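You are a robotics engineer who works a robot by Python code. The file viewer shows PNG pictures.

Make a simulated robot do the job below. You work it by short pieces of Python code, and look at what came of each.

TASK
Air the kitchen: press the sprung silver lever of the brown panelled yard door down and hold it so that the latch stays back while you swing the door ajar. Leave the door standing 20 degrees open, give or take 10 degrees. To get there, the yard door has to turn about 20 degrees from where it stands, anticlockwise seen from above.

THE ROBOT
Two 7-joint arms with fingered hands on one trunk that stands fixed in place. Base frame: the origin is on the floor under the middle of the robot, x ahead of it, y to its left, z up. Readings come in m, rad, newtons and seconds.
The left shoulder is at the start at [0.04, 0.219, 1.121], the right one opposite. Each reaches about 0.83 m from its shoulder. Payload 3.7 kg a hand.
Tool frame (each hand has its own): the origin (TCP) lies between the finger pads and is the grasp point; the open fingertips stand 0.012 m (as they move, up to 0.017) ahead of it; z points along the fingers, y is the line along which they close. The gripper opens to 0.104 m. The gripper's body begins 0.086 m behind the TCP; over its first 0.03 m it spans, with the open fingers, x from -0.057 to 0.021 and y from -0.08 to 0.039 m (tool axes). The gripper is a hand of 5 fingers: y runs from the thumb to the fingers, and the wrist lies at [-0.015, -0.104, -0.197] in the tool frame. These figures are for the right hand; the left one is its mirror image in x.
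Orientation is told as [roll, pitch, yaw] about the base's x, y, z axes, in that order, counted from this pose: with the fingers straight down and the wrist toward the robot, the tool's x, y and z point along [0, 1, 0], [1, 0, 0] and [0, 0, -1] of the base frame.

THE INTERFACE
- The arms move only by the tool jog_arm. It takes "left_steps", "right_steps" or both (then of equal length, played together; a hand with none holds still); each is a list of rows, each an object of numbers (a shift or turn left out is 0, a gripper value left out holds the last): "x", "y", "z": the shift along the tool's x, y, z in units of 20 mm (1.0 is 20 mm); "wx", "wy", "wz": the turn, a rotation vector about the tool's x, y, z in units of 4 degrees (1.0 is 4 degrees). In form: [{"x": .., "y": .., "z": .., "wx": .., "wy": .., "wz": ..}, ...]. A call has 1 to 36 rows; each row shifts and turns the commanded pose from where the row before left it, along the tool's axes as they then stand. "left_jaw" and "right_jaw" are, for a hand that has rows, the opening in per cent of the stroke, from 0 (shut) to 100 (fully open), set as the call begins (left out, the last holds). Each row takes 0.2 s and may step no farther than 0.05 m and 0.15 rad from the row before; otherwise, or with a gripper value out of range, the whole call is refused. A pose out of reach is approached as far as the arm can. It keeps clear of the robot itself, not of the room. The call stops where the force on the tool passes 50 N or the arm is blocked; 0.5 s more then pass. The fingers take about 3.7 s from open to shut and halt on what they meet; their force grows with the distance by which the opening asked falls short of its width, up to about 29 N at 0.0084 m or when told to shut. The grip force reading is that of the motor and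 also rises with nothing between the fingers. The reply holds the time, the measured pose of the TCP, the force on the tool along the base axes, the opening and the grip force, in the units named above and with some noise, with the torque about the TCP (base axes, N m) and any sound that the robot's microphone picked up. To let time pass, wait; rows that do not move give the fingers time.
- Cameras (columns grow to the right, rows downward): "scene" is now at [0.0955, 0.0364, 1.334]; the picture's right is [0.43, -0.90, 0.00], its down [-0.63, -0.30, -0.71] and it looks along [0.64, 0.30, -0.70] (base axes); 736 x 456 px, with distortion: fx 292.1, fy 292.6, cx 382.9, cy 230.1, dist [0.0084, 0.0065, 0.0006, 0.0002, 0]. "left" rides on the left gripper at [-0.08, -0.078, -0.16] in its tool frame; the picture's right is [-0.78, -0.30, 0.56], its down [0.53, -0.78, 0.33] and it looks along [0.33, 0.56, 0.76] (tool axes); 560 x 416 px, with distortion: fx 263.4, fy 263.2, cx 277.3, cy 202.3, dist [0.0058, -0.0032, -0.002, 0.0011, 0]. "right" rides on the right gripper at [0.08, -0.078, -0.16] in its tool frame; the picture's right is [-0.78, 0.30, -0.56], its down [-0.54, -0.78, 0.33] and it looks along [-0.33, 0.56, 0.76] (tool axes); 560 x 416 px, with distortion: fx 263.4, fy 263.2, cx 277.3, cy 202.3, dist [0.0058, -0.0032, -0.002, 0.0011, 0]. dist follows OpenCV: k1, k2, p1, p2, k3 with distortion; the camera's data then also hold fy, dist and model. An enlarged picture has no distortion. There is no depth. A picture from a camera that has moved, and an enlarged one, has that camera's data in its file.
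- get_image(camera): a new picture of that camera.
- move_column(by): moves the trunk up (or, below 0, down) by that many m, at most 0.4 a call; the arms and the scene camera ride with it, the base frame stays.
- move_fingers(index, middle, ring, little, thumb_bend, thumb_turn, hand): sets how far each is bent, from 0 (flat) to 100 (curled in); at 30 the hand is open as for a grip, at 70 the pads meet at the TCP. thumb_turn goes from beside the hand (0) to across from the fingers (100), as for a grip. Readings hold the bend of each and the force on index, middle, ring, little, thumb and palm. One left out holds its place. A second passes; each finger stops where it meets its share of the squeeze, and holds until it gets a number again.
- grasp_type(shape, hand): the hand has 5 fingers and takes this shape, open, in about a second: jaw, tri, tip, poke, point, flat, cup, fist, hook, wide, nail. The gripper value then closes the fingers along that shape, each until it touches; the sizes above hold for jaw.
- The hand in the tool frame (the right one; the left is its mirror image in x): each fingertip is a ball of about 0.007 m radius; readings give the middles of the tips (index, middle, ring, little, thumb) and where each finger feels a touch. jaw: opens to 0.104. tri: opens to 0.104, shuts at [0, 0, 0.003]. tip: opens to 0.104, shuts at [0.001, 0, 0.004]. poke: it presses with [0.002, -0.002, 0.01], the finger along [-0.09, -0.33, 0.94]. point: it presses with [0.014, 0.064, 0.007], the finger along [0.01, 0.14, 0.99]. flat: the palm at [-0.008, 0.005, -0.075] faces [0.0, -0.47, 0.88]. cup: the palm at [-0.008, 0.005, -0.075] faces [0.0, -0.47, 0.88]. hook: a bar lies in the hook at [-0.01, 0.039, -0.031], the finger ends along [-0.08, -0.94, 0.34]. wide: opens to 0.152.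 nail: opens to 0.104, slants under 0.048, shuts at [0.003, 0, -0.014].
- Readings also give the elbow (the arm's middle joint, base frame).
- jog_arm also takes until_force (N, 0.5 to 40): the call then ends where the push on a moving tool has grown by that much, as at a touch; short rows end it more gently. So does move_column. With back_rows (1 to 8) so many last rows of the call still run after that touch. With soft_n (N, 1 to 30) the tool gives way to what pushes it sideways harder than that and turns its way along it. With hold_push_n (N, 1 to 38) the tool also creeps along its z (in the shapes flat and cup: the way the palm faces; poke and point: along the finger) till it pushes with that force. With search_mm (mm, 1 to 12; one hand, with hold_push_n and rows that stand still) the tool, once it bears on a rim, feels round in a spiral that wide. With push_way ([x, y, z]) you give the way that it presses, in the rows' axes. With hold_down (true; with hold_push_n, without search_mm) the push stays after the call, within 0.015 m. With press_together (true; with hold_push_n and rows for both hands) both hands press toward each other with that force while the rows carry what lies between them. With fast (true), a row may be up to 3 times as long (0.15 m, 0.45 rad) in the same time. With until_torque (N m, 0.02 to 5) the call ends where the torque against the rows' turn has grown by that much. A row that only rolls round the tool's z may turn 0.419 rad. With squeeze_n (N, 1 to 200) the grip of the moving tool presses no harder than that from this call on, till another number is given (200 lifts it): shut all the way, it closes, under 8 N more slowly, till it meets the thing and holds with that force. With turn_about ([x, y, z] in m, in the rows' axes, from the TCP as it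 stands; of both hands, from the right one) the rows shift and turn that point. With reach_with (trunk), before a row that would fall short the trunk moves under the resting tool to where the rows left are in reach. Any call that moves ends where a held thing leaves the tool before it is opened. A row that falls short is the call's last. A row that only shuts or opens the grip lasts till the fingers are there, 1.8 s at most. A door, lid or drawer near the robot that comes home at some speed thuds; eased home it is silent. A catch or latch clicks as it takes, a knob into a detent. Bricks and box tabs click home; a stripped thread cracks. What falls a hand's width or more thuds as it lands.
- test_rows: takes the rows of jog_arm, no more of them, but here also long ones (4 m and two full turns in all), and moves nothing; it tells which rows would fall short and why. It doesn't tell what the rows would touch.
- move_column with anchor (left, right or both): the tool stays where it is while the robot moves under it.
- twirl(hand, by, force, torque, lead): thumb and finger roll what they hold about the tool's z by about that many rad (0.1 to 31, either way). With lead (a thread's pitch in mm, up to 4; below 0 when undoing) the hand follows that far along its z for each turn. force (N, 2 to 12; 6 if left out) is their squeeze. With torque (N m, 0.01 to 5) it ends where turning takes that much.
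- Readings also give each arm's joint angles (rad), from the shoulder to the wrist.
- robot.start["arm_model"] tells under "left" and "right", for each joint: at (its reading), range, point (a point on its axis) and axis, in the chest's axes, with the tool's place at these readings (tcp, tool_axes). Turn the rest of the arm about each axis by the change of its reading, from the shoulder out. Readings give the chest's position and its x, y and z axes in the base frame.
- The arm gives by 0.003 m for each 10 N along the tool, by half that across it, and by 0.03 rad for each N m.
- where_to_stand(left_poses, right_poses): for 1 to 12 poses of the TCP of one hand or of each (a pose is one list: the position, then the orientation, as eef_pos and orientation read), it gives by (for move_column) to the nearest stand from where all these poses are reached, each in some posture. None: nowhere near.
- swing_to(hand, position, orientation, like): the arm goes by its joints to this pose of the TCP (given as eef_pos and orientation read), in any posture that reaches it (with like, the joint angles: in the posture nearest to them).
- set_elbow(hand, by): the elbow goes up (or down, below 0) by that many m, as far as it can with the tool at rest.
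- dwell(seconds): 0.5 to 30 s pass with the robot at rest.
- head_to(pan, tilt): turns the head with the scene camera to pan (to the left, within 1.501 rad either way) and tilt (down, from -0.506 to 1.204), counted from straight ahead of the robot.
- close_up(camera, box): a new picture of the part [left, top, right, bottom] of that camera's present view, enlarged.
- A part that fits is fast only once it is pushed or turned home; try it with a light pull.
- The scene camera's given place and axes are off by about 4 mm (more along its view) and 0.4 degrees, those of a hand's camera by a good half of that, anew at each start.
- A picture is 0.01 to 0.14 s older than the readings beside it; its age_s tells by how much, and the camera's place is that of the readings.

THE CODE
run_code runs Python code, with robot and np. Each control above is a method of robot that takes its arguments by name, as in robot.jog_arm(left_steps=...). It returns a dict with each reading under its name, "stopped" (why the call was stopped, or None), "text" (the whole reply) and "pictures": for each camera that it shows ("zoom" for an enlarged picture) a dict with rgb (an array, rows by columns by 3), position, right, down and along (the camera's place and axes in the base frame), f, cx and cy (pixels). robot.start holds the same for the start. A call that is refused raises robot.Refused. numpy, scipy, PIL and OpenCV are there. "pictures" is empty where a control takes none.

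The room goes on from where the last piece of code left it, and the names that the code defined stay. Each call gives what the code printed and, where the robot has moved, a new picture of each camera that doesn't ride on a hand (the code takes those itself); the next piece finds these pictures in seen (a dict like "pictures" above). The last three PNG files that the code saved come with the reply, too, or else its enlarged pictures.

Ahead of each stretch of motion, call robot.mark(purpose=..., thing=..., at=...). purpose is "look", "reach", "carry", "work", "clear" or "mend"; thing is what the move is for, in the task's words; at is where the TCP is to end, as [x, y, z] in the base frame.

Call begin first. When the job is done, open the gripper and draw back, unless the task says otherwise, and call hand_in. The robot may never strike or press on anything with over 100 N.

Request:
begin()

```text
The code runs in /workdir/runs/start0.
time: 0.0
left_eef_pos: [0.4149, 0.2481, 1.1284]
left_orientation: [-0.001, 0.001, 0.0]
left_force: [0.7, 0.7, 0.1]
left_wrist_torque: [-0.01, -0.01, -0.01]
left_gripper_width: 0.1035
left_finger_force: 0.0
left_shape: jaw
left_bend: [30.0, 30.0, 30.0, 30.0, 30.0, 97.0]
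left_finger forces: [0.1, 0.1, 0.0, 0.0, 0.0, 0.0]
left_fingertips: [[-0.0062, 0.058, 0.0033], [0.0107, 0.0588, 0.0042], [0.0277, 0.0597, 0.0006], [0.0439, 0.0568, -0.0193], [0.0003, -0.0597, 0.0019]]
left_joint angles: [-0.147, 2.271, 0.59, 2.089, 1.859, -1.072, 0.904]
left_elbow: [0.088, 0.4558, 1.3293]
right_eef_pos: [0.3543, -0.0682, 1.118]
right_orientation: [-0.001, 0.0, 0.001]
right_force: [0.5, 0.1, -0.2]
right_wrist_torque: [-0.02, 0.01, -0.02]
right_gripper_width: 0.1037
right_finger_force: 0.0
right_shape: jaw
right_bend: [30.0, 30.0, 30.0, 30.0, 30.0, 97.0]
right_finger forces: [0.0, 0.0, 0.0, 0.0, 0.1, 0.0]
right_fingertips: [[0.0061, 0.0579, 0.0023], [-0.0107, 0.0601, 0.0039], [-0.0278, 0.0588, 0.0003], [-0.0427, 0.0571, -0.0193], [-0.0006, -0.0589, 0.0016]]
right_joint angles: [2.562, 0.557, -1.827, 2.192, -1.37, 1.347, -1.567]
right_elbow: [0.1987, -0.3715, 1.3515]
trunk travel left (down, up): [-0.358, 0.113]
chest position: [0.0004, 0.0015, 1.1206]
chest axes: [[1.0, 0.0004, -0.0007], [-0.0004, 1.0, -0.0008], [0.0007, 0.0008, 1.0]]
head pan, tilt: [0.443, 0.778]
at 0 s; pictures: scene
```

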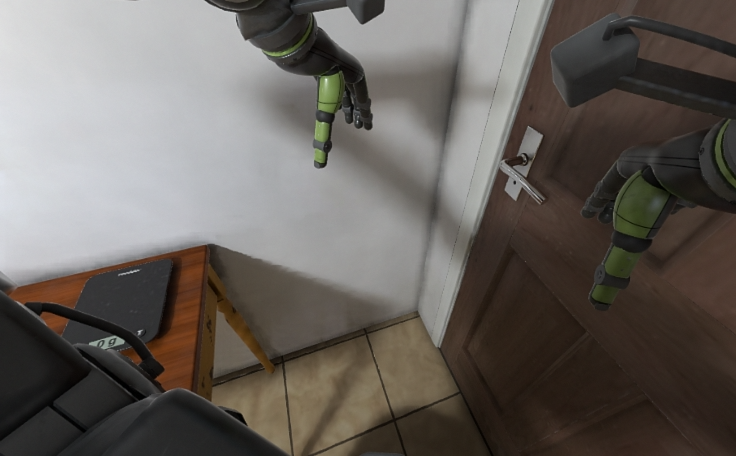

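```python
import numpy as np, cv2
from PIL import Image
print(robot.start.keys())
print(robot.start['arm_model'])
p=robot.start['pictures']['scene']
print({k:v for k,v in p.items() if k!='rgb'})
S0=p
r=robot.get_image(camera='right'); R0=r['pictures']['right']; Image.fromarray(R0['rgb']).save('r0.png')
print({k:v for k,v in R0.items() if k!='rgb'})
r=robot.get_image(camera='left'); L0=r['pictures']['left']; Image.fromarray(L0['rgb']).save('l0.png')
r=robot.close_up(camera='scene',box=[460,110,590,220]); Z0=r['pictures']['zoom']; Image.fromarray(Z0['rgb']).save('z0.png')
print({k:v for k,v in Z0.items() if k!='rgb'}, Z0['rgb'].shape)
```

```text
dict_keys(['stopped', 'text', 'time', 'left_eef_pos', 'left_orientation', 'left_force', 'left_wrist_torque', 'left_gripper_width', 'left_finger_force', 'left_shape', 'left_bend', 'left_finger forces', 'left_fingertips', 'left_joint angles', 'left_elbow', 'right_eef_pos', 'right_orientation', 'right_force', 'right_wrist_torque', 'right_gripper_width', 'right_finger_force', 'right_shape', 'right_bend', 'right_finger forces', 'right_fingertips', 'right_joint angles', 'right_elbow', 'trunk travel left (down, up)', 'chest position', 'chest axes', 'head pan, tilt', 'pictures', 'arm_model'])
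{'left': {'at': [-0.14573, 2.27032, 0.59044, 2.08881, 1.85843, -1.07163, 0.90443], 'range': [[-1.15192, 2.96706], [-0.40143, 2.56563], [-2.56563, 2.56563], [0.03491, 2.51327], [-2.86234, 2.86234], [-2.00713, 2.00713], [-3.00197, 3.00197]], 'point': [[0.0392, 0.1498, 0.0007], [0.0392, 0.2183, 0.0008], [0.0481, 0.291, 0.0615], [0.0864, 0.4537, 0.2091], [0.1644, 0.3987, 0.2181], [0.3081, 0.2613, 0.2073], [0.3412, 0.2612, 0.1634]], 'axis': [[0.0, -1.0, -0.0008], [0.9895, 0.0001, -0.1446], [-0.0931, -0.7647, -0.6377], [0.459, 0.5354, -0.709], [-0.7216, 0.6902, 0.0541], [-0.6272, -0.6186, -0.4732], [-0.6028, 0.0009, 0.7979]], 'slides': [False, False, False, False, False, False, False], 'tcp': [0.4128, 0.2461, 0.0102], 'tool_axes': [[0.0, 1.0, -0.0011], [1.0, 0.0, 0.0012], [0.0012, -0.0011, -1.0]]}, 'right': {'at': [2.56145, 0.55746, -1.82771, 2.19178, -1.36956, 1.34792, -1.56765], 'range': [[-1.15192, 2.96706], [-0.40143, 2.56563], [-2.56563, 2.56563], [0.03491, 2.51327], [-2.86234, 2.86234], [-2.00713, 2.00713], [-3.00197, 3.00197]], 'point': [[0.0392, -0.1515, 0.0005], [0.0392, -0.22, 0.0004], [0.0834, -0.2704, 0.068], [0.1965, -0.3716, 0.2313], [0.222, -0.2792, 0.2296], [0.248, -0.085, 0.1944], [0.2811, -0.085, 0.1505]], 'axis': [[0.0, -1.0, -0.0008], [0.8368, 0.0004, -0.5476], [0.4646, -0.5296, 0.7097], [-0.7357, 0.2151, 0.6422], [0.1305, 0.9755, -0.1773], [-0.7982, -0.0027, -0.6024], [0.6024, 0.001, -0.7982]], 'slides': [False, False, False, False, False, False, False], 'tcp': [0.3525, -0.0698, -0.0028], 'tool_axes': [[-0.0002, 1.0, 0.0011], [1.0, 0.0002, 0.0007], [0.0007, 0.0011, -1.0]]}}
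{'position': array([0.0955, 0.0364, 1.334 ]), 'right': array([ 4.288e-01, -9.034e-01,  4.000e-04]), 'down': array([-0.6346, -0.3015, -0.7116]), 'along': array([ 0.643 ,  0.3049, -0.7025]), 'f': 292.1, 'cx': 382.9, 'cy': 230.1, 'fy': 292.6, 'dist': array([0.0084, 0.0065, 0.0006, 0.0002, 0.    ]), 'model': 'radial', 'age_s': 0.018}
{'position': array([0.277 , 0.014 , 1.2783]), 'right': array([ 0.2958, -0.7756,  0.5577]), 'down': array([-0.7772, -0.5348, -0.3315]), 'along': array([ 0.5553, -0.3354, -0.761 ]), 'f': 263.4, 'cx': 277.3, 'cy': 202.3, 'fy': 263.2, 'dist': array([ 0.0058, -0.0032, -0.002 ,  0.0011,  0.    ]), 'model': 'radial', 'age_s': 0.041}
{'position': array([0.0955, 0.0364, 1.334 ]), 'right': array([ 4.288e-01, -9.034e-01,  4.000e-04]), 'down': array([-0.6346, -0.3015, -0.7116]), 'along': array([ 0.643 ,  0.3049, -0.7025]), 'f': 1211.0, 'cx': -218.4, 'cy': 496.2, 'age_s': 0.018} (454, 736, 3)
at 0 s; pictures: r0.png, l0.png, z0.png
```

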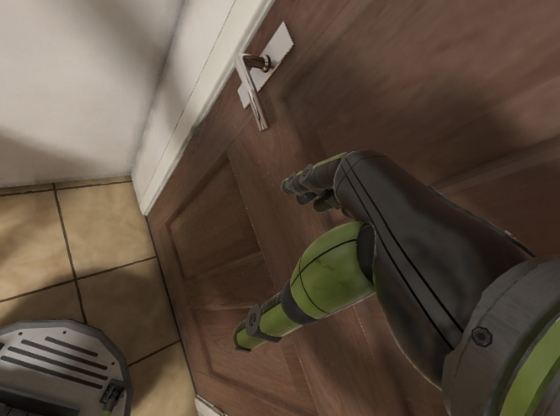

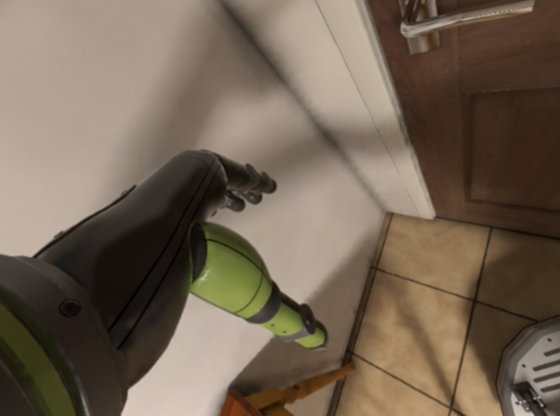

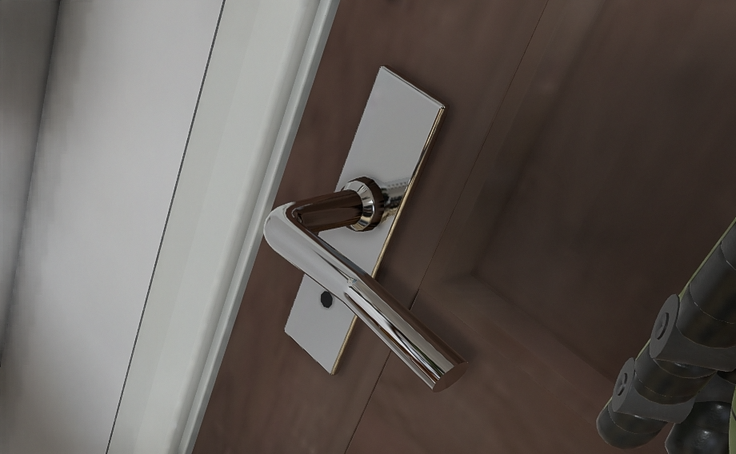

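```python
r=robot.close_up(camera='right',box=[190,10,350,140]); ZR=r['pictures']['zoom']; Image.fromarray(ZR['rgb']).save('zr.png')
r=robot.close_up(camera='left',box=[390,0,550,110]); ZL=r['pictures']['zoom']; Image.fromarray(ZL['rgb']).save('zl.png')
for Z in (ZR,ZL): print({k:v for k,v in Z.items() if k!='rgb'}, Z['rgb'].shape)
Image.fromarray(S0['rgb']).resize((1472,912),Image.LANCZOS).save('s0.png')
```

```text
{'position': array([0.277 , 0.014 , 1.2783]), 'right': array([ 0.2958, -0.7756,  0.5577]), 'down': array([-0.7772, -0.5348, -0.3315]), 'along': array([ 0.5553, -0.3354, -0.761 ]), 'f': 843.8, 'cx': 303.5, 'cy': 612.6, 'age_s': 0.041} (414, 560, 3)
{'position': array([0.3357, 0.1676, 1.2882]), 'right': array([-0.2952, -0.7779, -0.5548]), 'down': array([-0.7776,  0.533 , -0.3335]), 'along': array([ 0.5551,  0.3329, -0.7622]), 'f': 928.1, 'cx': -394.0, 'cy': 721.1, 'age_s': 0.03} (414, 560, 3)
at 0 s; pictures: zr.png, zl.png, s0.png
```

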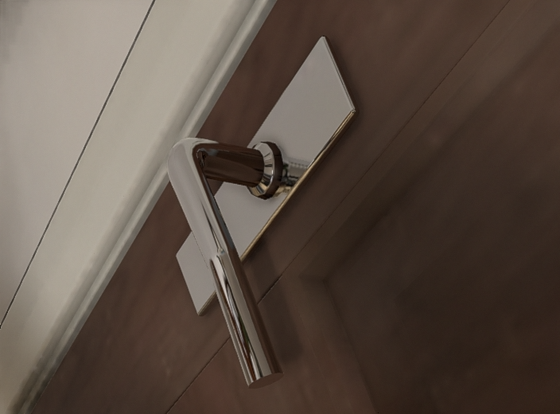

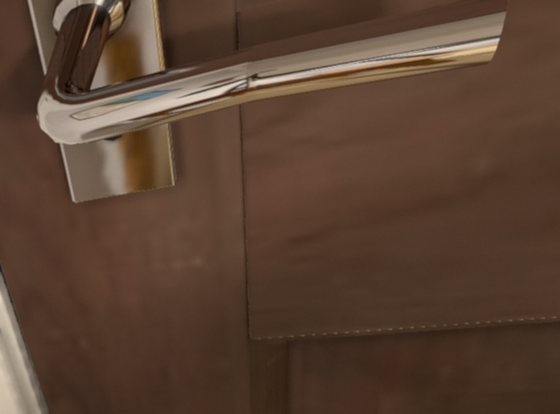

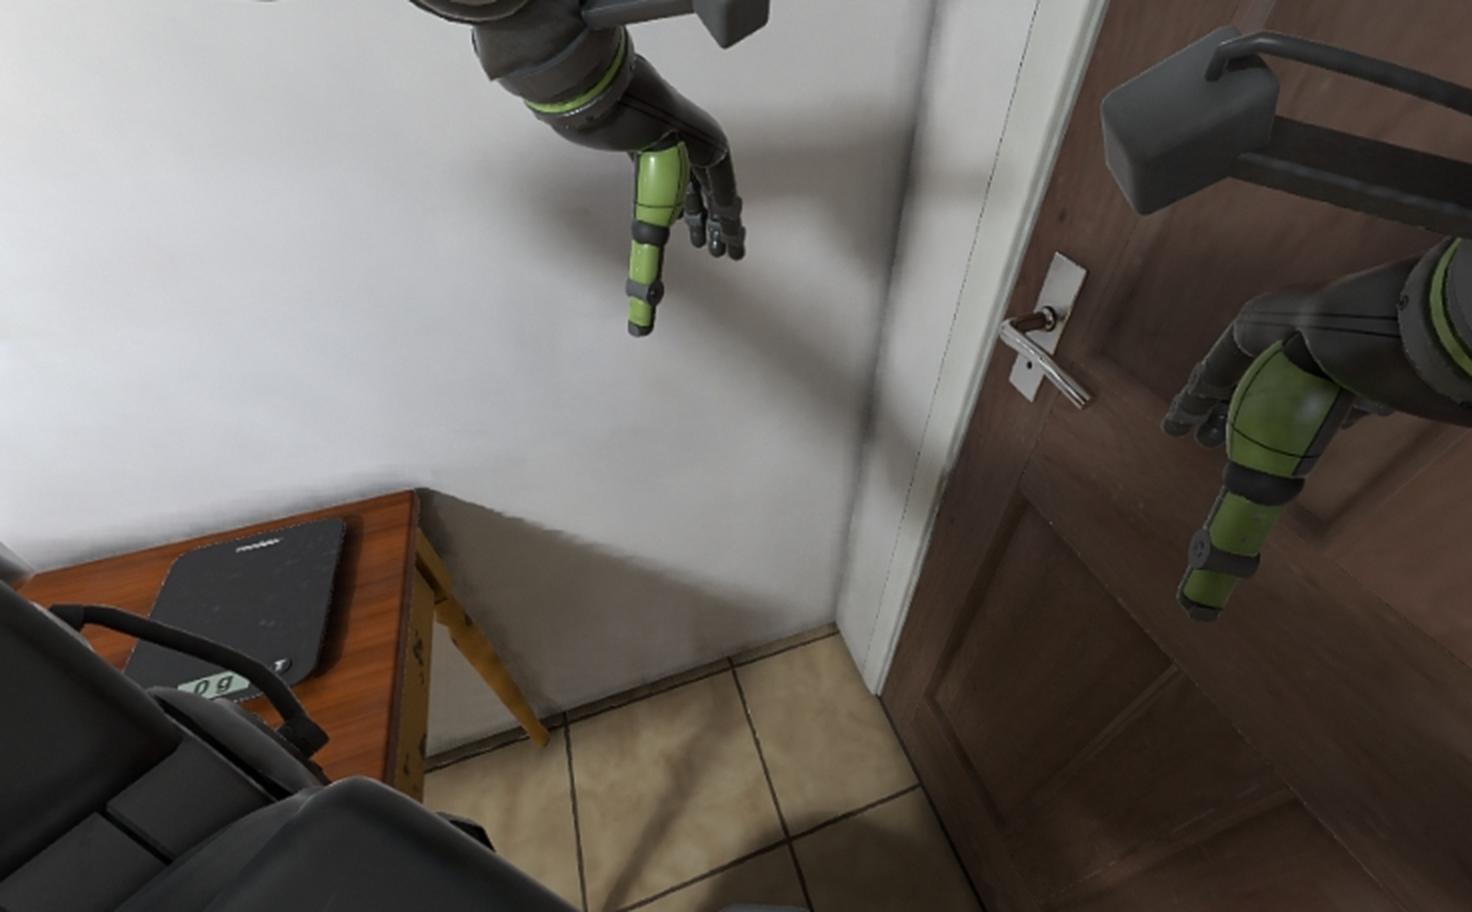

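```python
def ray(P,u,v):
    if 'dist' in P and P.get('dist') is not None:
        K=np.array([[P['f'],0,P['cx']],[0,P.get('fy',P['f']),P['cy']],[0,0,1]])
        x,y=cv2.undistortPoints(np.array([[[u,v]]],float),K,np.array(P['dist']))[0,0]
    else:
        x=(u-P['cx'])/P['f']; y=(v-P['cy'])/P['f']
    d=x*np.array(P['right'])+y*np.array(P['down'])+np.array(P['along'])
    return np.array(P['position']),d/np.linalg.norm(d)
def tri(obs):
    A=np.zeros((3,3));b=np.zeros(3);rs=[ray(*o) for o in obs]
    for o,d in rs:
        M=np.eye(3)-np.outer(d,d);A+=M;b+=M@o
    X=np.linalg.solve(A,b)
    return X,[round(float(np.linalg.norm(np.cross(X-o,d))),4) for o,d in rs]
def onplane(P,u,v,p0,n):
    o,d=ray(P,u,v); return o+d*((np.array(p0)-o)@n)/(d@n)
def proj(P,X):
    q=np.array(X)-P['position']; c=np.array([q@P['right'],q@P['down'],q@P['along']])
    if P.get('dist') is not None:
        K=np.array([[P['f'],0,P['cx']],[0,P.get('fy',P['f']),P['cy']],[0,0,1]])
        return cv2.projectPoints(c[None],np.zeros(3),np.zeros(3),K,np.array(P['dist']))[0][0,0]
    return np.array([P['cx']+P['f']*c[0]/c[2],P['cy']+P['f']*c[1]/c[2]])
np.set_printoptions(precision=4,suppress=True)
pts={'bl':[(Z0,285,331),(ZR,176,255),(ZL,75,202)],'br':[(Z0,331,373),(ZR,198,315),(ZL,173,185)],
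'tl':[(Z0,382,67),(ZR,323,37)],'tr':[(Z0,443,106),(ZR,354,109)],
'tip':[(Z0,451,376),(ZR,265,381),(ZL,500,32)],'elb':[(Z0,285,228),(ZR,188,160),(ZL,62,115)],
'rose':[(Z0,362,204),(ZR,263,169),(ZL,90,8)]}
for k,o in pts.items(): print(k,*tri(o))
Z=np.array([0,0,1.])
for nm,P,u,v in [('S',S0,440,347),('S',S0,493,455),('R',R0,146,216),('R',R0,196,395),('L',L0,436,218),('L',L0,559,238),('corner',S0,418,312),('wall',S0,213,380),('Rframe',R0,196,397),('Rframe2',R0,200,414)]:
    print(nm,onplane(P,u,v,[0,0,0],Z))
r=robot.close_up(camera='right',box=[130,310,270,415]); ZH=r['pictures']['zoom']; Image.fromarray(ZH['rgb']).save('zh.png')
```

```text
bl [0.6817 0.0187 0.9395] [0.0034, 0.0008, 0.0032]
br [ 0.6558 -0.0088  0.9386] [0.0036, 0.0015, 0.0032]
tl [0.6195 0.0182 1.1152] [0.0008, 0.0008]
tr [ 0.595  -0.0055  1.1157] [0.0003, 0.0003]
tip [ 0.554 -0.042  1.023] [0.0037, 0.0002, 0.0039]
elb [0.6362 0.0362 1.0243] [0.0036, 0.0002, 0.0033]
rose [0.6665 0.0067 1.0278] [0.0038, 0.001, 0.0029]
S [0.7365 0.0481 0.    ]
S [ 0.4393 -0.2438  0.    ]
R [0.7209 0.0422 0.    ]
R [ 0.1608 -0.5158  0.    ]
L [0.718  0.0497 0.    ]
L [ 0.4594 -0.2206  0.    ]
corner [0.8608 0.2025 0.    ]
wall [0.187  0.8803 0.    ]
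Rframe [ 0.1546 -0.5191  0.    ]
Rframe2 [ 0.1066 -0.563   0.    ]
at 0 s; pictures: zh.png
```

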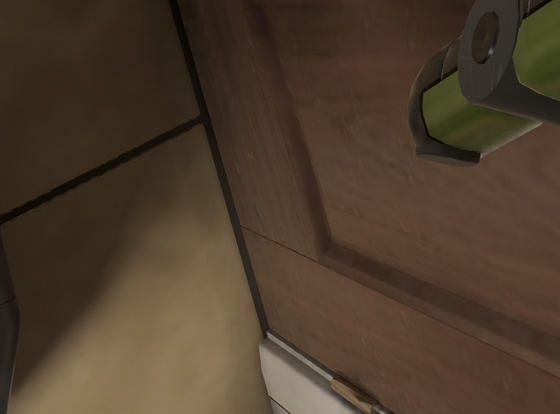

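```python
robot.mark(purpose='look',thing='yard door hinge side',at=list(robot.start['right_eef_pos']))
r=robot.head_to(pan=-0.95,tilt=0.85)
print(r['text'])
S1=robot.get_image(camera='scene')['pictures']['scene']
print({k:v for k,v in S1.items() if k!='rgb'})
Image.fromarray(S1['rgb']).resize((1472,912),Image.LANCZOS).save('s1.png')
```

```text
time: 1.9
left_eef_pos: [0.4151, 0.2478, 1.1284]
left_orientation: [-0.003, 0.001, 0.0]
left_force: [-0.3, 0.1, 0.2]
left_wrist_torque: [0.01, 0.03, -0.01]
left_gripper_width: 0.1035
left_finger_force: 0.0
left_shape: jaw
left_bend: [30.0, 30.0, 30.0, 30.0, 30.0, 97.0]
left_finger forces: [0.1, 0.0, 0.0, 0.0, 0.1, 0.0]
left_fingertips: [[-0.0062, 0.058, 0.0033], [0.0107, 0.0588, 0.0042], [0.0277, 0.0597, 0.0006], [0.0439, 0.0568, -0.0193], [0.0003, -0.0597, 0.0019]]
left_joint angles: [-0.147, 2.271, 0.59, 2.087, 1.859, -1.072, 0.904]
left_elbow: [0.0892, 0.4557, 1.3287]
right_eef_pos: [0.3543, -0.0686, 1.1182]
right_orientation: [-0.003, 0.002, 0.001]
right_force: [-0.2, -1.4, 0.1]
right_wrist_torque: [-0.01, 0.03, 0.0]
right_gripper_width: 0.1037
right_finger_force: 0.1
right_shape: jaw
right_bend: [30.0, 30.0, 30.0, 30.0, 30.0, 97.0]
right_finger forces: [0.0, 0.0, 0.0, 0.0, 0.1, 0.1]
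right_fingertips: [[0.0061, 0.0579, 0.0023], [-0.0107, 0.0601, 0.0039], [-0.0278, 0.0588, 0.0003], [-0.0427, 0.0571, -0.0193], [-0.0006, -0.0589, 0.0016]]
right_joint angles: [2.56, 0.559, -1.827, 2.19, -1.368, 1.349, -1.571]
right_elbow: [0.1963, -0.3694, 1.3477]
trunk travel left (down, up): [-0.358, 0.113]
chest position: [0.0003, 0.0014, 1.1206]
chest axes: [[1.0, 0.0, -0.0007], [0.0, 1.0, -0.0007], [0.0007, 0.0007, 1.0]]
head pan, tilt: [-0.949, 0.85]
{'position': array([ 0.0669, -0.0633,  1.3283]), 'right': array([-0.8128, -0.5826,  0.001 ]), 'down': array([-0.4383,  0.6104, -0.6598]), 'along': array([ 0.3838, -0.5367, -0.7514]), 'f': 292.1, 'cx': 382.9, 'cy': 230.1, 'fy': 292.6, 'dist': array([0.0084, 0.0065, 0.0006, 0.0002, 0.    ]), 'model': 'radial', 'age_s': 0.02}
at 2 s; pictures: scene, s1.png
```

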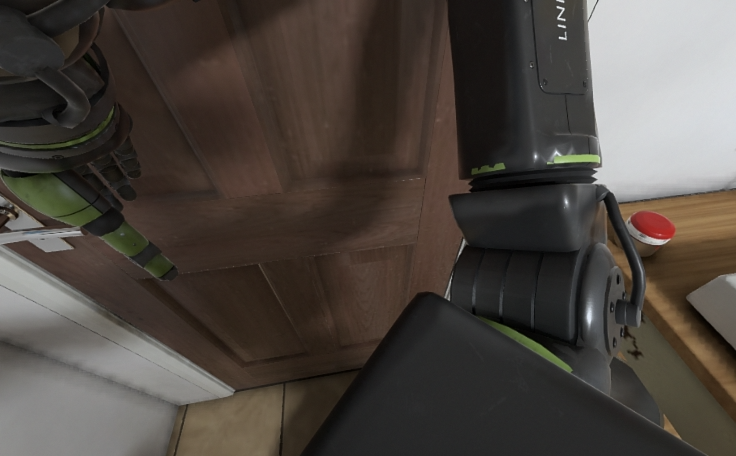

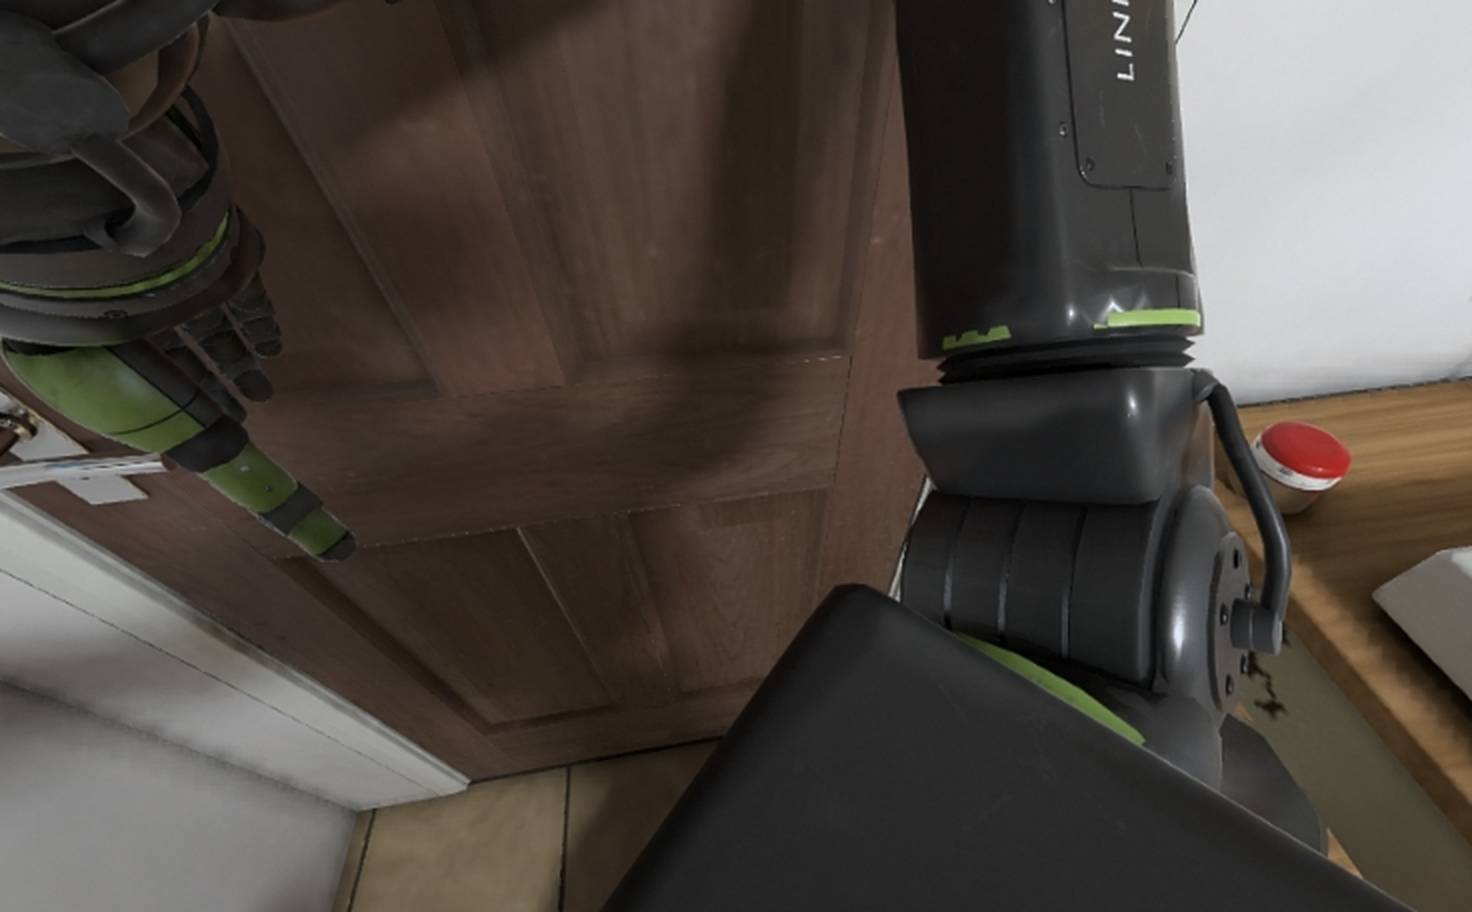

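```python
from scipy.spatial.transform import Rotation as Rot
last=r
n0=np.array([-1,1,0])/2**.5; t0=np.array([1,1,0])/2**.5
for u,v in [(1230,405),(1470,378)]:
    print('counter back',onplane(S1,u/2,v/2,n0*-0.485,n0))
h=onplane(S1,615,202.5,n0*-0.485,n0)[2]
for u,v in [(1230,490),(1470,790),(1290,500)]:
    print('counter side',onplane(S1,u/2,v/2,[0,0,h],Z),onplane(S1,u/2,v/2,[0,0,0.9],Z))
for u,v in [(470,782),(722,738),(360,810)]:
    print('floor',onplane(S1,u/2,v/2,[0,0,0],Z))
print('hinge',onplane(ZH,333,380,n0*-0.47,n0),onplane(ZH,375,405,n0*-0.47,n0),onplane(ZH,268,331,n0*-0.477,n0))
for hh in (0.15,0.2,0.25,0.3):
    print(hh,[ (onplane(P,u,v,[0,0,hh],Z)[:2]) for P,u,v in [(R0,75,320),(R0,105,332),(R0,125,360),(R0,133,390),(L0,497,380),(L0,530,325),(L0,559,314)]])
print('table',[onplane(S0,u/2,v/2,[0,0,0.75],Z) for u,v in [(415,490),(390,780),(20,578)]])
r=robot.close_up(camera='scene',box=[0,180,120,270]); Z1=r['pictures']['zoom']; Image.fromarray(Z1['rgb']).save('z1.png')
r=robot.close_up(camera='scene',box=[380,160,500,310]); Z2=r['pictures']['zoom']; Image.fromarray(Z2['rgb']).save('z2.png')
AM=robot.start['arm_model']
def fk(hand,q,chest=np.array([0.0004,0.0015,1.1206])):
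    m=AM[hand]; R=np.eye(3); p=np.zeros(3); P=[];Ax=[]
    for i in range(7):
        a=np.array(m['axis'][i]);a=a/np.linalg.norm(a); c=np.array(m['point'][i])
        P.append(R@c+p+chest);Ax.append(R@a)
        Ri=Rot.from_rotvec(a*(q[i]-m['at'][i])).as_matrix()
        p=p+R@(c-Ri@c); R=R@Ri
    return R@np.array(m['tcp'])+p+chest, R@np.array(m['tool_axes']).T, np.array(P), np.array(Ax)
for hnd in ('left','right'):
    x,R,P,A=fk(hnd,last[hnd+'_joint angles']); print(x,R,P,sep='\n')
    x,R,P,A=fk(hnd,np.zeros(7)); print('zero',x,R,P,A,sep='\n')
```

```text
counter back [-0.0761 -0.762   0.8714]
counter back [-0.2909 -0.9768  0.8671]
counter side [-0.0956 -0.626   0.8714] [-0.0854 -0.5908  0.9   ]
counter side [-0.2638 -0.4273  0.8714] [-0.2431 -0.4045  0.9   ]
counter side [-0.1439 -0.6456  0.8714] [-0.1307 -0.6092  0.9   ]
floor [ 0.7279  0.0435 -0.    ]
floor [ 0.3631 -0.3184  0.    ]
floor [0.8619 0.197  0.    ]
hinge [ 0.1659 -0.4988  0.2273] [ 0.169  -0.4957  0.3226] [ 0.1662 -0.5084  0.0237]
0.15 [array([0.2589, 0.0319]), array([ 0.2569, -0.066 ]), array([ 0.2036, -0.1683]), array([ 0.1355, -0.2385]), array([0.1658, 0.2042]), array([0.2648, 0.0407]), array([ 0.2668, -0.0369])]
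0.2 [array([0.2597, 0.0311]), array([ 0.2578, -0.0625]), array([ 0.2069, -0.1602]), array([ 0.1418, -0.2273]), array([0.1732, 0.2026]), array([0.2679, 0.0463]), array([ 0.2699, -0.0279])]
0.25 [array([0.2605, 0.0303]), array([ 0.2587, -0.0589]), array([ 0.2101, -0.1521]), array([ 0.1481, -0.2161]), array([0.1807, 0.201 ]), array([0.271 , 0.0519]), array([ 0.2729, -0.019 ])]
0.3 [array([0.2613, 0.0295]), array([ 0.2596, -0.0554]), array([ 0.2134, -0.144 ]), array([ 0.1543, -0.2049]), array([0.1882, 0.1994]), array([0.2741, 0.0575]), array([ 0.2759, -0.01  ])]
table [array([0.3757, 0.6928, 0.75  ]), array([0.1097, 0.4217, 0.75  ]), array([0.0868, 0.9851, 0.75  ])]
[0.4135 0.2479 1.1306]
[[-0.0013  1.     -0.0001]
 [ 1.      0.0013 -0.0011]
 [-0.0011 -0.0001 -1.    ]]
[[0.0396 0.1513 1.1213]
 [0.0396 0.2198 1.1214]
 [0.0486 0.2925 1.1821]
 [0.0871 0.4551 1.3298]
 [0.1652 0.4002 1.3387]
 [0.3091 0.263  1.3279]
 [0.3421 0.2629 1.2839]]
zero
[0.0048 0.2055 0.2909]
[[ 0.      0.799  -0.6014]
 [ 1.      0.0004  0.0006]
 [ 0.0007 -0.6013 -0.799 ]]
[[0.0396 0.1513 1.1213]
 [0.0396 0.2198 1.1214]
 [0.0397 0.2199 1.0263]
 [0.0598 0.2201 0.8042]
 [0.0398 0.2202 0.7104]
 [0.0399 0.2203 0.5113]
 [0.0399 0.2203 0.4563]]
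[[ 0.     -1.     -0.0008]
 [ 1.     -0.      0.0006]
 [-0.0006 -0.0008  1.    ]
 [ 0.     -1.     -0.0008]
 [-0.0005 -0.0007  1.    ]
 [-0.0001 -1.     -0.0007]
 [-0.0006 -0.0007  1.    ]]
[ 0.3531 -0.0686  1.118 ]
[[-0.0005  1.     -0.0015]
 [ 1.      0.0005  0.0014]
 [ 0.0014 -0.0015 -1.    ]]
[[ 0.0396 -0.15    1.1211]
 [ 0.0396 -0.2185  1.121 ]
 [ 0.0839 -0.269   1.1885]
 [ 0.1971 -0.3705  1.3515]
 [ 0.2227 -0.2782  1.35  ]
 [ 0.249  -0.0839  1.3154]
 [ 0.282  -0.0839  1.2714]]
zero
[ 0.0049 -0.2026  0.2906]
[[-0.      0.799  -0.6013]
 [ 1.      0.0005  0.0007]
 [ 0.0009 -0.6013 -0.799 ]]
[[ 0.0396 -0.15    1.1211]
 [ 0.0396 -0.2185  1.1211]
 [ 0.0397 -0.2184  1.0259]
 [ 0.0599 -0.2181  0.8039]
 [ 0.0399 -0.2181  0.7101]
 [ 0.04   -0.2178  0.511 ]
 [ 0.0401 -0.2178  0.456 ]]
[[ 0.     -1.     -0.0008]
 [-1.     -0.     -0.0007]
 [ 0.0007  0.0008 -1.    ]
 [-0.     -1.     -0.0008]
 [ 0.0007  0.0009 -1.    ]
 [ 0.0001 -1.     -0.0009]
 [ 0.0006  0.0009 -1.    ]]
at 2 s; pictures: z1.png, z2.png
```

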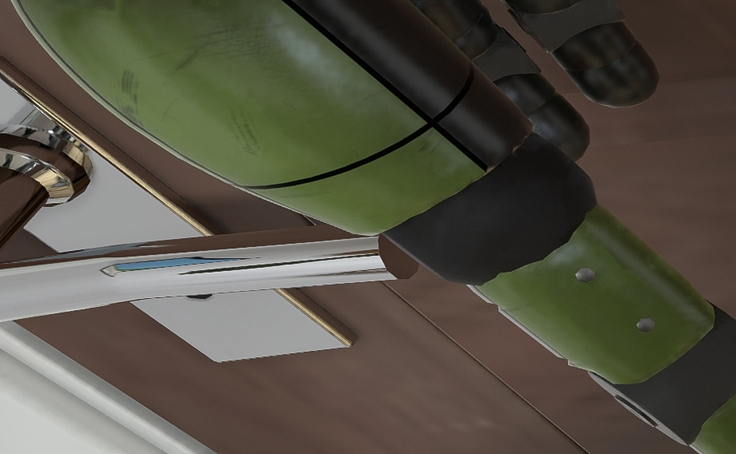

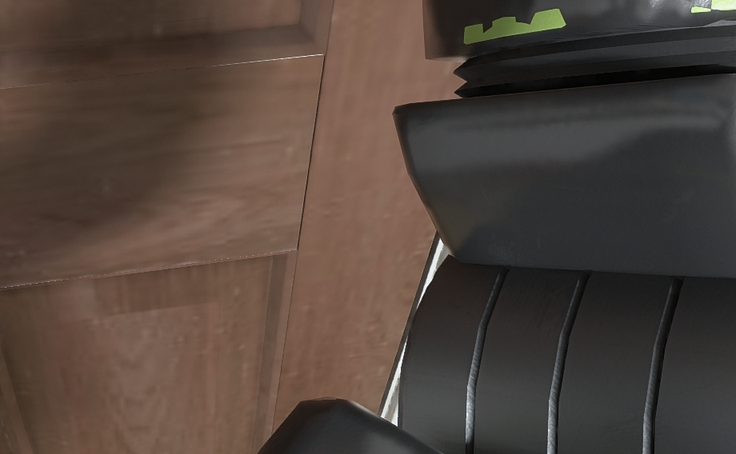

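```python
from scipy.optimize import minimize, least_squares
H=np.array([0.167,-0.498,0])
def spheres(hand,q,chest=np.array([0.0004,0.0015,1.1206])):
    x,R,P,A=fk(hand,q,chest); s=1 if hand=='right' else -1
    ua=(P[2]-P[1]);ua/=np.linalg.norm(ua)
    out=[(P[1]+ua*d,0.055) for d in (0.1,0.17,0.24,0.30)]+[(P[3],0.06)]
    out+=[(P[4]+(P[5]-P[4])*f,0.05) for f in (0,0.33,0.66,1)]+[(P[6],0.045)]
    for c,rr in [([0,-0.04,-0.11],0.04),([-0.015,0.015,-0.08],0.045),([-0.015,0.055,-0.02],0.035),([0,-0.06,-0.01],0.02),([0.08,-0.078,-0.16],0.035)]:
        c=np.array(c)*[s,1,1]; out.append((x+R@c,rr))
    return np.array([o[0] for o in out]),np.array([o[1] for o in out])
def doorclr(C,rad,deg):
    a=np.radians(45+deg); n=np.array([-np.sin(a),np.cos(a),0]); return (C-H)@n+0.005-rad
q0=np.array(last['right_joint angles'])
C,rad=spheres('right',q0); print(doorclr(C,rad,0),doorclr(C,rad,22))
head=np.array([0.03,0,1.35])
rng=np.array(AM['right']['range'])
cam=np.array([0.1,0.01,1.335])
def segd(C,a,b):
    d=b-a; t=np.clip((C-a)@d/(d@d),0,1); return np.linalg.norm(C-(a+t[:,None]*d),axis=1)
def cons(q):
    C,rad=spheres('right',q)
    c=[doorclr(C,rad,24)-0.05,np.linalg.norm(C-head,axis=1)-rad-0.15]
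    c.append(segd(C[5:],np.array([0.02,-0.15,1.12]),np.array([0.02,0.15,1.12]))-rad[5:]-0.14)
    c.append(segd(C,np.array([0.25,0.13,1.15]),np.array([0.45,0.0,1.15]))-rad-0.17)
    c.append(segd(C,cam,np.array([0.6,0,1.03]))-rad-0.03)
    return np.concatenate(c)
res=[]
rs=np.random.RandomState(0)
for k in range(12):
    s=minimize(lambda q:np.sum((q-q0)**2),q0+rs.randn(7)*0.4*(k>0),constraints={'type':'ineq','fun':cons},bounds=[(a+0.08,b-0.08) for a,b in rng],method='SLSQP')
    if s.success: res.append((s.fun,s.x))
res.sort(key=lambda a:a[0])
for f,q in res[:12]:
    x,R,P,A=fk('right',q); print(round(f,2),q,x,P[3],P[5])
```

```text
[0.1673 0.118  0.0688 0.0265 0.0139 0.071  0.1102 0.1494 0.1898 0.1715
 0.1651 0.1107 0.0925 0.1994 0.2535] [ 0.113   0.0685  0.024  -0.0141 -0.0329 -0.0104  0.0067  0.0237  0.0413
  0.016  -0.0019 -0.0633 -0.09    0.0367  0.0693]
0.5 [ 2.8871  0.5161 -1.407   1.7604 -1.2993  1.1816 -1.586 ] [0.2416 0.0542 1.4397] [ 0.1082 -0.3581  1.3982] [ 0.0901 -0.0907  1.5178]
0.5 [ 2.8871  0.5161 -1.407   1.7604 -1.2993  1.1816 -1.586 ] [0.2416 0.0542 1.4397] [ 0.1082 -0.3581  1.3982] [ 0.0901 -0.0907  1.5178]
0.5 [ 2.8871  0.5161 -1.407   1.7604 -1.2993  1.1816 -1.5862] [0.2416 0.0541 1.4397] [ 0.1082 -0.3581  1.3982] [ 0.0901 -0.0907  1.5178]
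1.45 [ 2.8871  0.3919 -1.9288  1.9404 -0.3404  1.7244 -1.3495] [ 0.1758 -0.0624  1.1863] [ 0.1219 -0.3226  1.4099] [ 0.2219 -0.0467  1.4046]
1.59 [ 2.8871  1.4998 -1.0915  2.2494 -1.2851  1.1395 -1.5893] [ 0.1474 -0.2088  1.4399] [ 0.0408 -0.5337  1.1621] [-0.0161 -0.351   1.3846]
1.59 [ 2.8871  1.4998 -1.0916  2.2494 -1.285   1.1395 -1.5894] [ 0.1474 -0.2087  1.4399] [ 0.0408 -0.5337  1.162 ] [-0.0161 -0.351   1.3846]
1.59 [ 2.8871  1.4998 -1.0915  2.2494 -1.285   1.1395 -1.5895] [ 0.1474 -0.2087  1.4399] [ 0.0408 -0.5337  1.1621] [-0.0161 -0.351   1.3846]
1.59 [ 2.8871  1.4998 -1.0915  2.2494 -1.285   1.1395 -1.5893] [ 0.1474 -0.2087  1.4399] [ 0.0408 -0.5337  1.1621] [-0.0161 -0.351   1.3846]
1.59 [ 2.8871  1.4998 -1.0914  2.2492 -1.2852  1.1398 -1.5894] [ 0.1474 -0.2088  1.44  ] [ 0.0408 -0.5337  1.1621] [-0.0162 -0.351   1.3846]
1.59 [ 2.8871  1.4998 -1.0916  2.2496 -1.285   1.1395 -1.5894] [ 0.1474 -0.2087  1.4399] [ 0.0408 -0.5337  1.1621] [-0.0161 -0.3509  1.3846]
3.06 [ 1.3388  1.5968 -2.4856  2.4333 -1.3676  1.349  -1.5708] [-0.0574 -0.2271  0.849 ] [ 0.0397 -0.5359  1.1045] [ 0.1298 -0.3298  0.9159]
at 2 s; pictures: none, as the robot has not moved
```

```python
R00=np.array([[0,1,0],[1,0,0],[0,0,-1.]]).T
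def R_of(o): return Rot.from_euler('xyz',o).as_matrix()@R00
def o_of(R): return Rot.from_matrix(R@R00.T).as_euler('xyz')
qp=np.array([2.88,0.53,-1.38,1.76,-1.30,1.18,-1.58])
CL,rl=spheres('left',last['left_joint angles'])
for f in np.linspace(0,1,6):
    q=q0+(qp-q0)*f; C,rad=spheres('right',q)
    print(round(f,1),doorclr(C,rad,0).min().round(3),doorclr(C,rad,22).min().round(3),(np.linalg.norm(C-head,axis=1)-rad).min().round(3),(np.linalg.norm(C[:,None]-CL[None],axis=2)-rad[:,None]-rl[None]).min().round(3),C[-1])
xp,Rp,_,_=fk('right',qp); print(xp,o_of(Rp))
# bundle
cams={'s':[Z0,Z1,S0,S1],'r':[ZR,R0],'l':[ZL,L0]}
def adj(P,d):
    M=np.array([P['right'],P['down'],P['along']]).T; M2=M@Rot.from_rotvec(d[3:]).as_matrix()
    Q=dict(P);Q['position']=P['position']+M@d[:3];Q['right'],Q['down'],Q['along']=M2.T; return Q
obs={'bl':[('s',Z0,285,331),('r',ZR,176,255),('l',ZL,75,202),('s',Z1,217,362)],'br':[('s',Z0,331,373),('r',ZR,198,315),('l',ZL,173,185),('s',Z1,349,346)],
'tl':[('s',Z0,382,67),('r',ZR,323,37)],'tr':[('s',Z0,443,106),('r',ZR,354,109)],
'tip':[('s',Z0,451,376),('r',ZR,265,381),('l',ZL,499,30),('s',Z1,398,256)],
'key':[('s',Z0,326,299),('s',Z1,199,293),('l',ZL,112,133)],
'fl':[('s',S0,439,347.5),('s',S1,234,392.5),('r',R0,144,215),('l',L0,434,219)],
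'cor':[('s',S0,418,311.5),('s',S1,179,405),('r',R0,131,176),('l',L0,387,212)],
'tile':[('s',S0,394.5,419.5),('r',R0,77,279),('l',L0,474,301)]}
keys=list(obs); ci={'s':0,'r':1,'l':2}
def resid(v):
    D=v[:18].reshape(3,6);X=dict(zip(keys,v[18:].reshape(-1,3)));o=[]
    for k in keys:
        for c,P,u,w in obs[k]: o+=list((proj(adj(P,D[ci[c]]),X[k])-[u,w])/(0.8 if P.get('dist') is not None else 1.3))
    for c,(a,b) in zip('srl',[(0.004,0.006),(0.002,0.0035),(0.002,0.0035)]): o+=list(D[ci[c]][:3]/a)+list(D[ci[c]][3:]/b)
    o+=list((X['tl']-X['bl'])[:2]/0.0005)+list((X['tr']-X['br'])[:2]/0.0005)+[(X['tl']-X['tr'])[2]/0.0005,(X['bl']-X['br'])[2]/0.0005]
    o+=[X[k][2]/0.002 for k in('fl','cor','tile')]
    return np.array(o)
v0=np.concatenate([np.zeros(18)]+[tri([o[1:] for o in obs[k]])[0] for k in keys])
s=least_squares(resid,v0); D=s.x[:18].reshape(3,6); print(D,s.cost,np.abs(s.fun).max())
for k,X in zip(keys,s.x[18:].reshape(-1,3)): print(k,X,'t',(X@t0).round(4),'n',(X@n0).round(4))
for k in ('elb','rose'):
    X,e=tri([(adj(P,D[i]),u,v) for i,(P,u,v) in enumerate(pts[k])]); print(k,X,e,X@t0,X@n0)
```

```text
0.0 0.014 -0.09 0.187 0.099 [0.2753 0.0111 1.2782]
0.2 0.027 -0.078 0.166 0.105 [0.2567 0.0205 1.3408]
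0.4 0.04 -0.055 0.15 0.13 [0.2268 0.0246 1.4019]
0.6 0.054 -0.021 0.141 0.109 [0.1862 0.0232 1.4592]
0.8 0.068 0.022 0.142 0.124 [0.1365 0.0157 1.5106]
1.0 0.082 0.051 0.151 0.17 [0.0793 0.0021 1.5545]
[0.2343 0.052  1.4469] [ 0.6054 -0.5659  0.1559]
[[-0.0035  0.0002  0.0021 -0.0055  0.001  -0.    ]
 [-0.0011  0.0003 -0.0003  0.0015 -0.0018  0.0038]
 [-0.0008 -0.0005 -0.0006  0.0014  0.0006 -0.0023]] 12.839306282604998 1.6369338351764913
bl [0.6846 0.0193 0.9362] t 0.4977 n -0.4704
br [ 0.6576 -0.0083  0.9361] t 0.4592 n -0.4709
tl [0.6846 0.0192 1.0836] t 0.4977 n -0.4705
tr [ 0.6576 -0.0083  1.0835] t 0.4592 n -0.4709
tip [ 0.5545 -0.0409  1.0214] t 0.3632 n -0.421
key [0.6713 0.0057 0.9681] t 0.4787 n -0.4706
fl [0.7223 0.0547 0.    ] t 0.5494 n -0.4721
cor [0.8571 0.2031 0.0002] t 0.7497 n -0.4624
tile [ 0.3802  0.1198 -0.0002] t 0.3535 n -0.1841
elb [0.6375 0.0371 1.0223] [0.0005, 0.0007, 0.0002] 0.47704755502690854 -0.4245195145974472
rose [0.6675 0.0076 1.0261] [0.0005, 0.0005, 0.0003] 0.47736026862840236 -0.4665669947268363
at 2 s; pictures: none, as the robot has not moved
```

```python
def AS(P): return adj(P,D[0])
def AR(P): return adj(P,D[1])
def AL(P): return adj(P,D[2])
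# stile line -> door face
A=[];b=[]
for P,u,v in [(AS(Z0),345,452),(AS(Z0),548,2),(AR(ZR),165,412),(AL(ZL),248,300),(AL(ZL),241,130),(AS(Z1),587,452),(AS(Z1),385,283)]:
    o,d=ray(P,u,v); m=np.array([-d[1],d[0]]);m/=np.linalg.norm(m);A.append(m);b.append(m@o[:2])
X=np.linalg.lstsq(np.array(A),np.array(b),rcond=None)[0]; print('stile',X,X@t0[:2],X@n0[:2],np.array(A)@X-b)
def show(r,h='left'):
    print(r['stopped'],{k.replace(h+'_',''):v for k,v in r.items() if k.startswith(h) or k in('time','chest position')})
    for l in r['text'].split('\n'):
        if not l.startswith(('left_','right_','time','trunk','chest','head')): print('>>',l)
robot.mark(purpose='clear',thing='yard door (right arm out of its sweep)',at=xp.tolist())
r=robot.head_to(pan=0.1,tilt=0.72)
r=robot.swing_to(hand='right',position=xp.tolist(),orientation=o_of(Rp).tolist(),like=qp.tolist()); show(r,'right'); last=r
```

```text
stile [ 0.6448 -0.0282] 0.43595083077158125 -0.4758957142798721 [-0.0002 -0.     -0.001   0.0002  0.0001  0.0005  0.0005]
None {'time': 5.7, 'eef_pos': [0.2345, 0.0528, 1.4468], 'orientation': [0.598, -0.565, 0.156], 'force': [-0.7, -0.4, -0.1], 'wrist_torque': [0.02, 0.0, 0.0], 'gripper_width': 0.1037, 'finger_force': 0.0, 'shape': 'jaw', 'bend': [30.0, 30.0, 30.0, 30.0, 30.0, 97.0], 'finger forces': [0.0, 0.0, 0.0, 0.0, 0.1, 0.0], 'fingertips': [[0.0061, 0.0579, 0.0023], [-0.0107, 0.0601, 0.0039], [-0.0278, 0.0588, 0.0003], [-0.0427, 0.0571, -0.0193], [-0.0006, -0.0589, 0.0016]], 'joint angles': [2.855, 0.522, -1.342, 1.752, -1.319, 1.213, -1.578], 'elbow': [0.1163, -0.3572, 1.3955], 'chest position': [-0.0004, 0.0011, 1.1203]}
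at 6 s; pictures: scene
```

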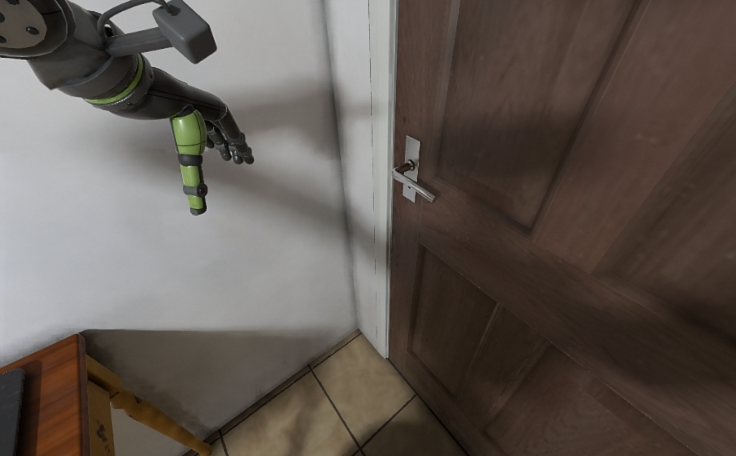

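```python
S2=seen['scene']
PIV=t0*0.4785+n0*-0.4225+Z*1.0225
robot.mark(purpose='reach',thing='silver lever',at=(PIV-t0*0.07).tolist())
r=robot.grasp_type(shape='hook',hand='left'); show(r); last=r
r=robot.close_up(camera='scene',box=[130,60,290,200]); Z3=r['pictures']['zoom']; Image.fromarray(Z3['rgb']).save('a.png')
r=robot.close_up(camera='left',box=[110,110,350,300]); Z4=r['pictures']['zoom']; Image.fromarray(Z4['rgb']).save('b.png')
r=robot.get_image(camera='right'); R1=r['pictures']['right']; Image.fromarray(R1['rgb']).save('c.png')
```

```text
None {'time': 7.3, 'eef_pos': [0.4144, 0.248, 1.1286], 'orientation': [-0.003, 0.001, 0.0], 'force': [0.7, 0.4, -0.5], 'wrist_torque': [-0.01, 0.0, 0.01], 'gripper_width': 0.04, 'finger_force': 0.0, 'shape': 'hook', 'bend': [58.0, 49.0, 53.0, 63.0, 34.0, 15.0], 'finger forces': [0.1, 0.1, 0.0, 0.0, 0.0, 0.1], 'fingertips': [[-0.0081, 0.0338, -0.0155], [0.0101, 0.0396, -0.0079], [0.0274, 0.0349, -0.0125], [0.0467, 0.025, -0.0281], [-0.0489, 0.0495, -0.0419]], 'joint angles': [-0.147, 2.271, 0.59, 2.087, 1.859, -1.072, 0.904], 'elbow': [0.0871, 0.4541, 1.3294], 'chest position': [-0.0004, 0.0011, 1.1203]}
at 7 s; pictures: scene, a.png, b.png, c.png
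```

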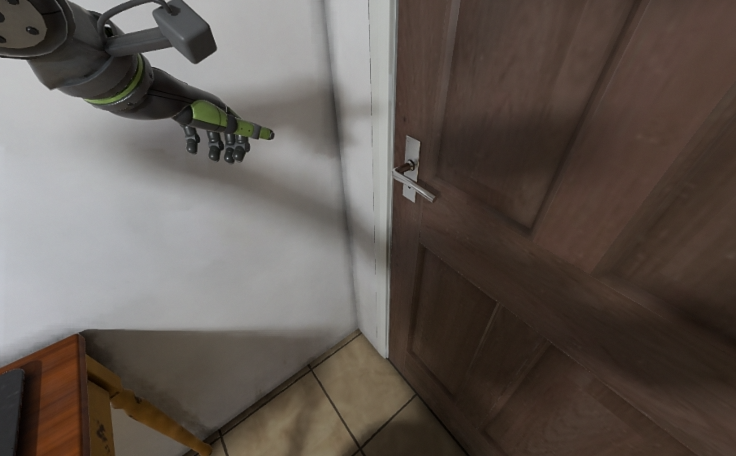

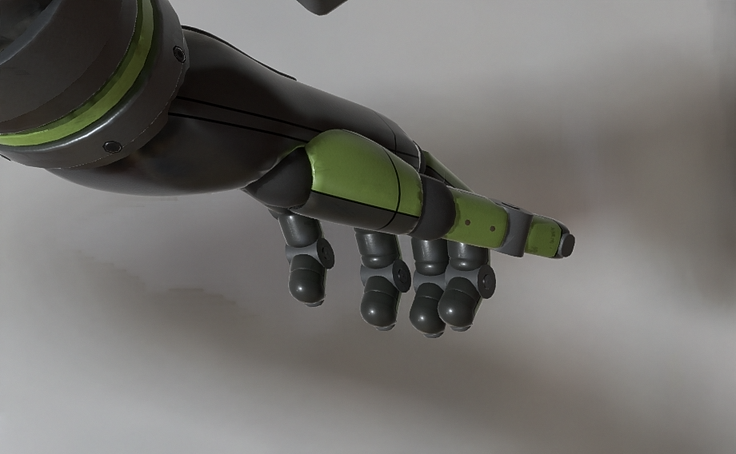

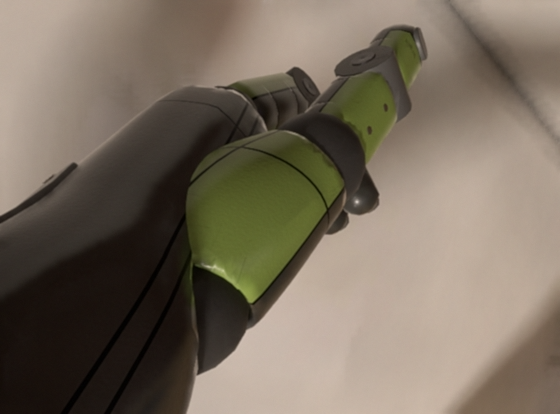

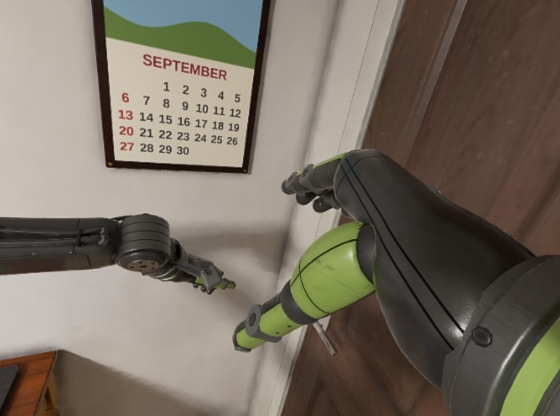

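```python
r=robot.move_fingers(index=65,middle=65,ring=65,little=65,thumb_bend=42,thumb_turn=97,hand='left'); show(r); last=r
r=robot.close_up(camera='scene',box=[130,80,290,220]); Z3=r['pictures']['zoom']; Image.fromarray(Z3['rgb']).save('a.png')
r=robot.close_up(camera='left',box=[110,130,350,330]); Z4=r['pictures']['zoom']; Image.fromarray(Z4['rgb']).save('b.png')
r=robot.close_up(camera='right',box=[150,240,260,330]); Z5=r['pictures']['zoom']; Image.fromarray(Z5['rgb']).save('c.png')
show(r)
```

```text
None {'time': 9.3, 'eef_pos': [0.4134, 0.2464, 1.129], 'orientation': [-0.003, 0.001, 0.0], 'force': [-0.1, -0.1, -0.6], 'mean force': [0.08, 0.14, -0.18], 'wrist_torque': [-0.01, -0.01, -0.01], 'gripper_width': 0.081, 'finger_force': 0.0, 'shape': 'fingers', 'bend': [72.0, 65.0, 66.0, 67.0, 36.0, 18.0], 'finger forces': [0.0, 0.0, 0.0, 0.0, 0.1, 0.0], 'fingertips': [[-0.0061, 0.0054, 0.0004], [0.0104, 0.0148, 0.0046], [0.0267, 0.0141, -0.0006], [0.0489, 0.0134, -0.0137], [-0.0875, -0.0321, -0.0352]], 'joint angles': [-0.148, 2.274, 0.593, 2.087, 1.861, -1.07, 0.906], 'elbow': [0.0888, 0.453, 1.3314], 'chest position': [-0.0004, 0.0011, 1.1203]}
None {}
>> 4.57 times; it has an f, cx and cy of its own
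at 9 s; pictures: scene, a.png, b.png, c.png
```

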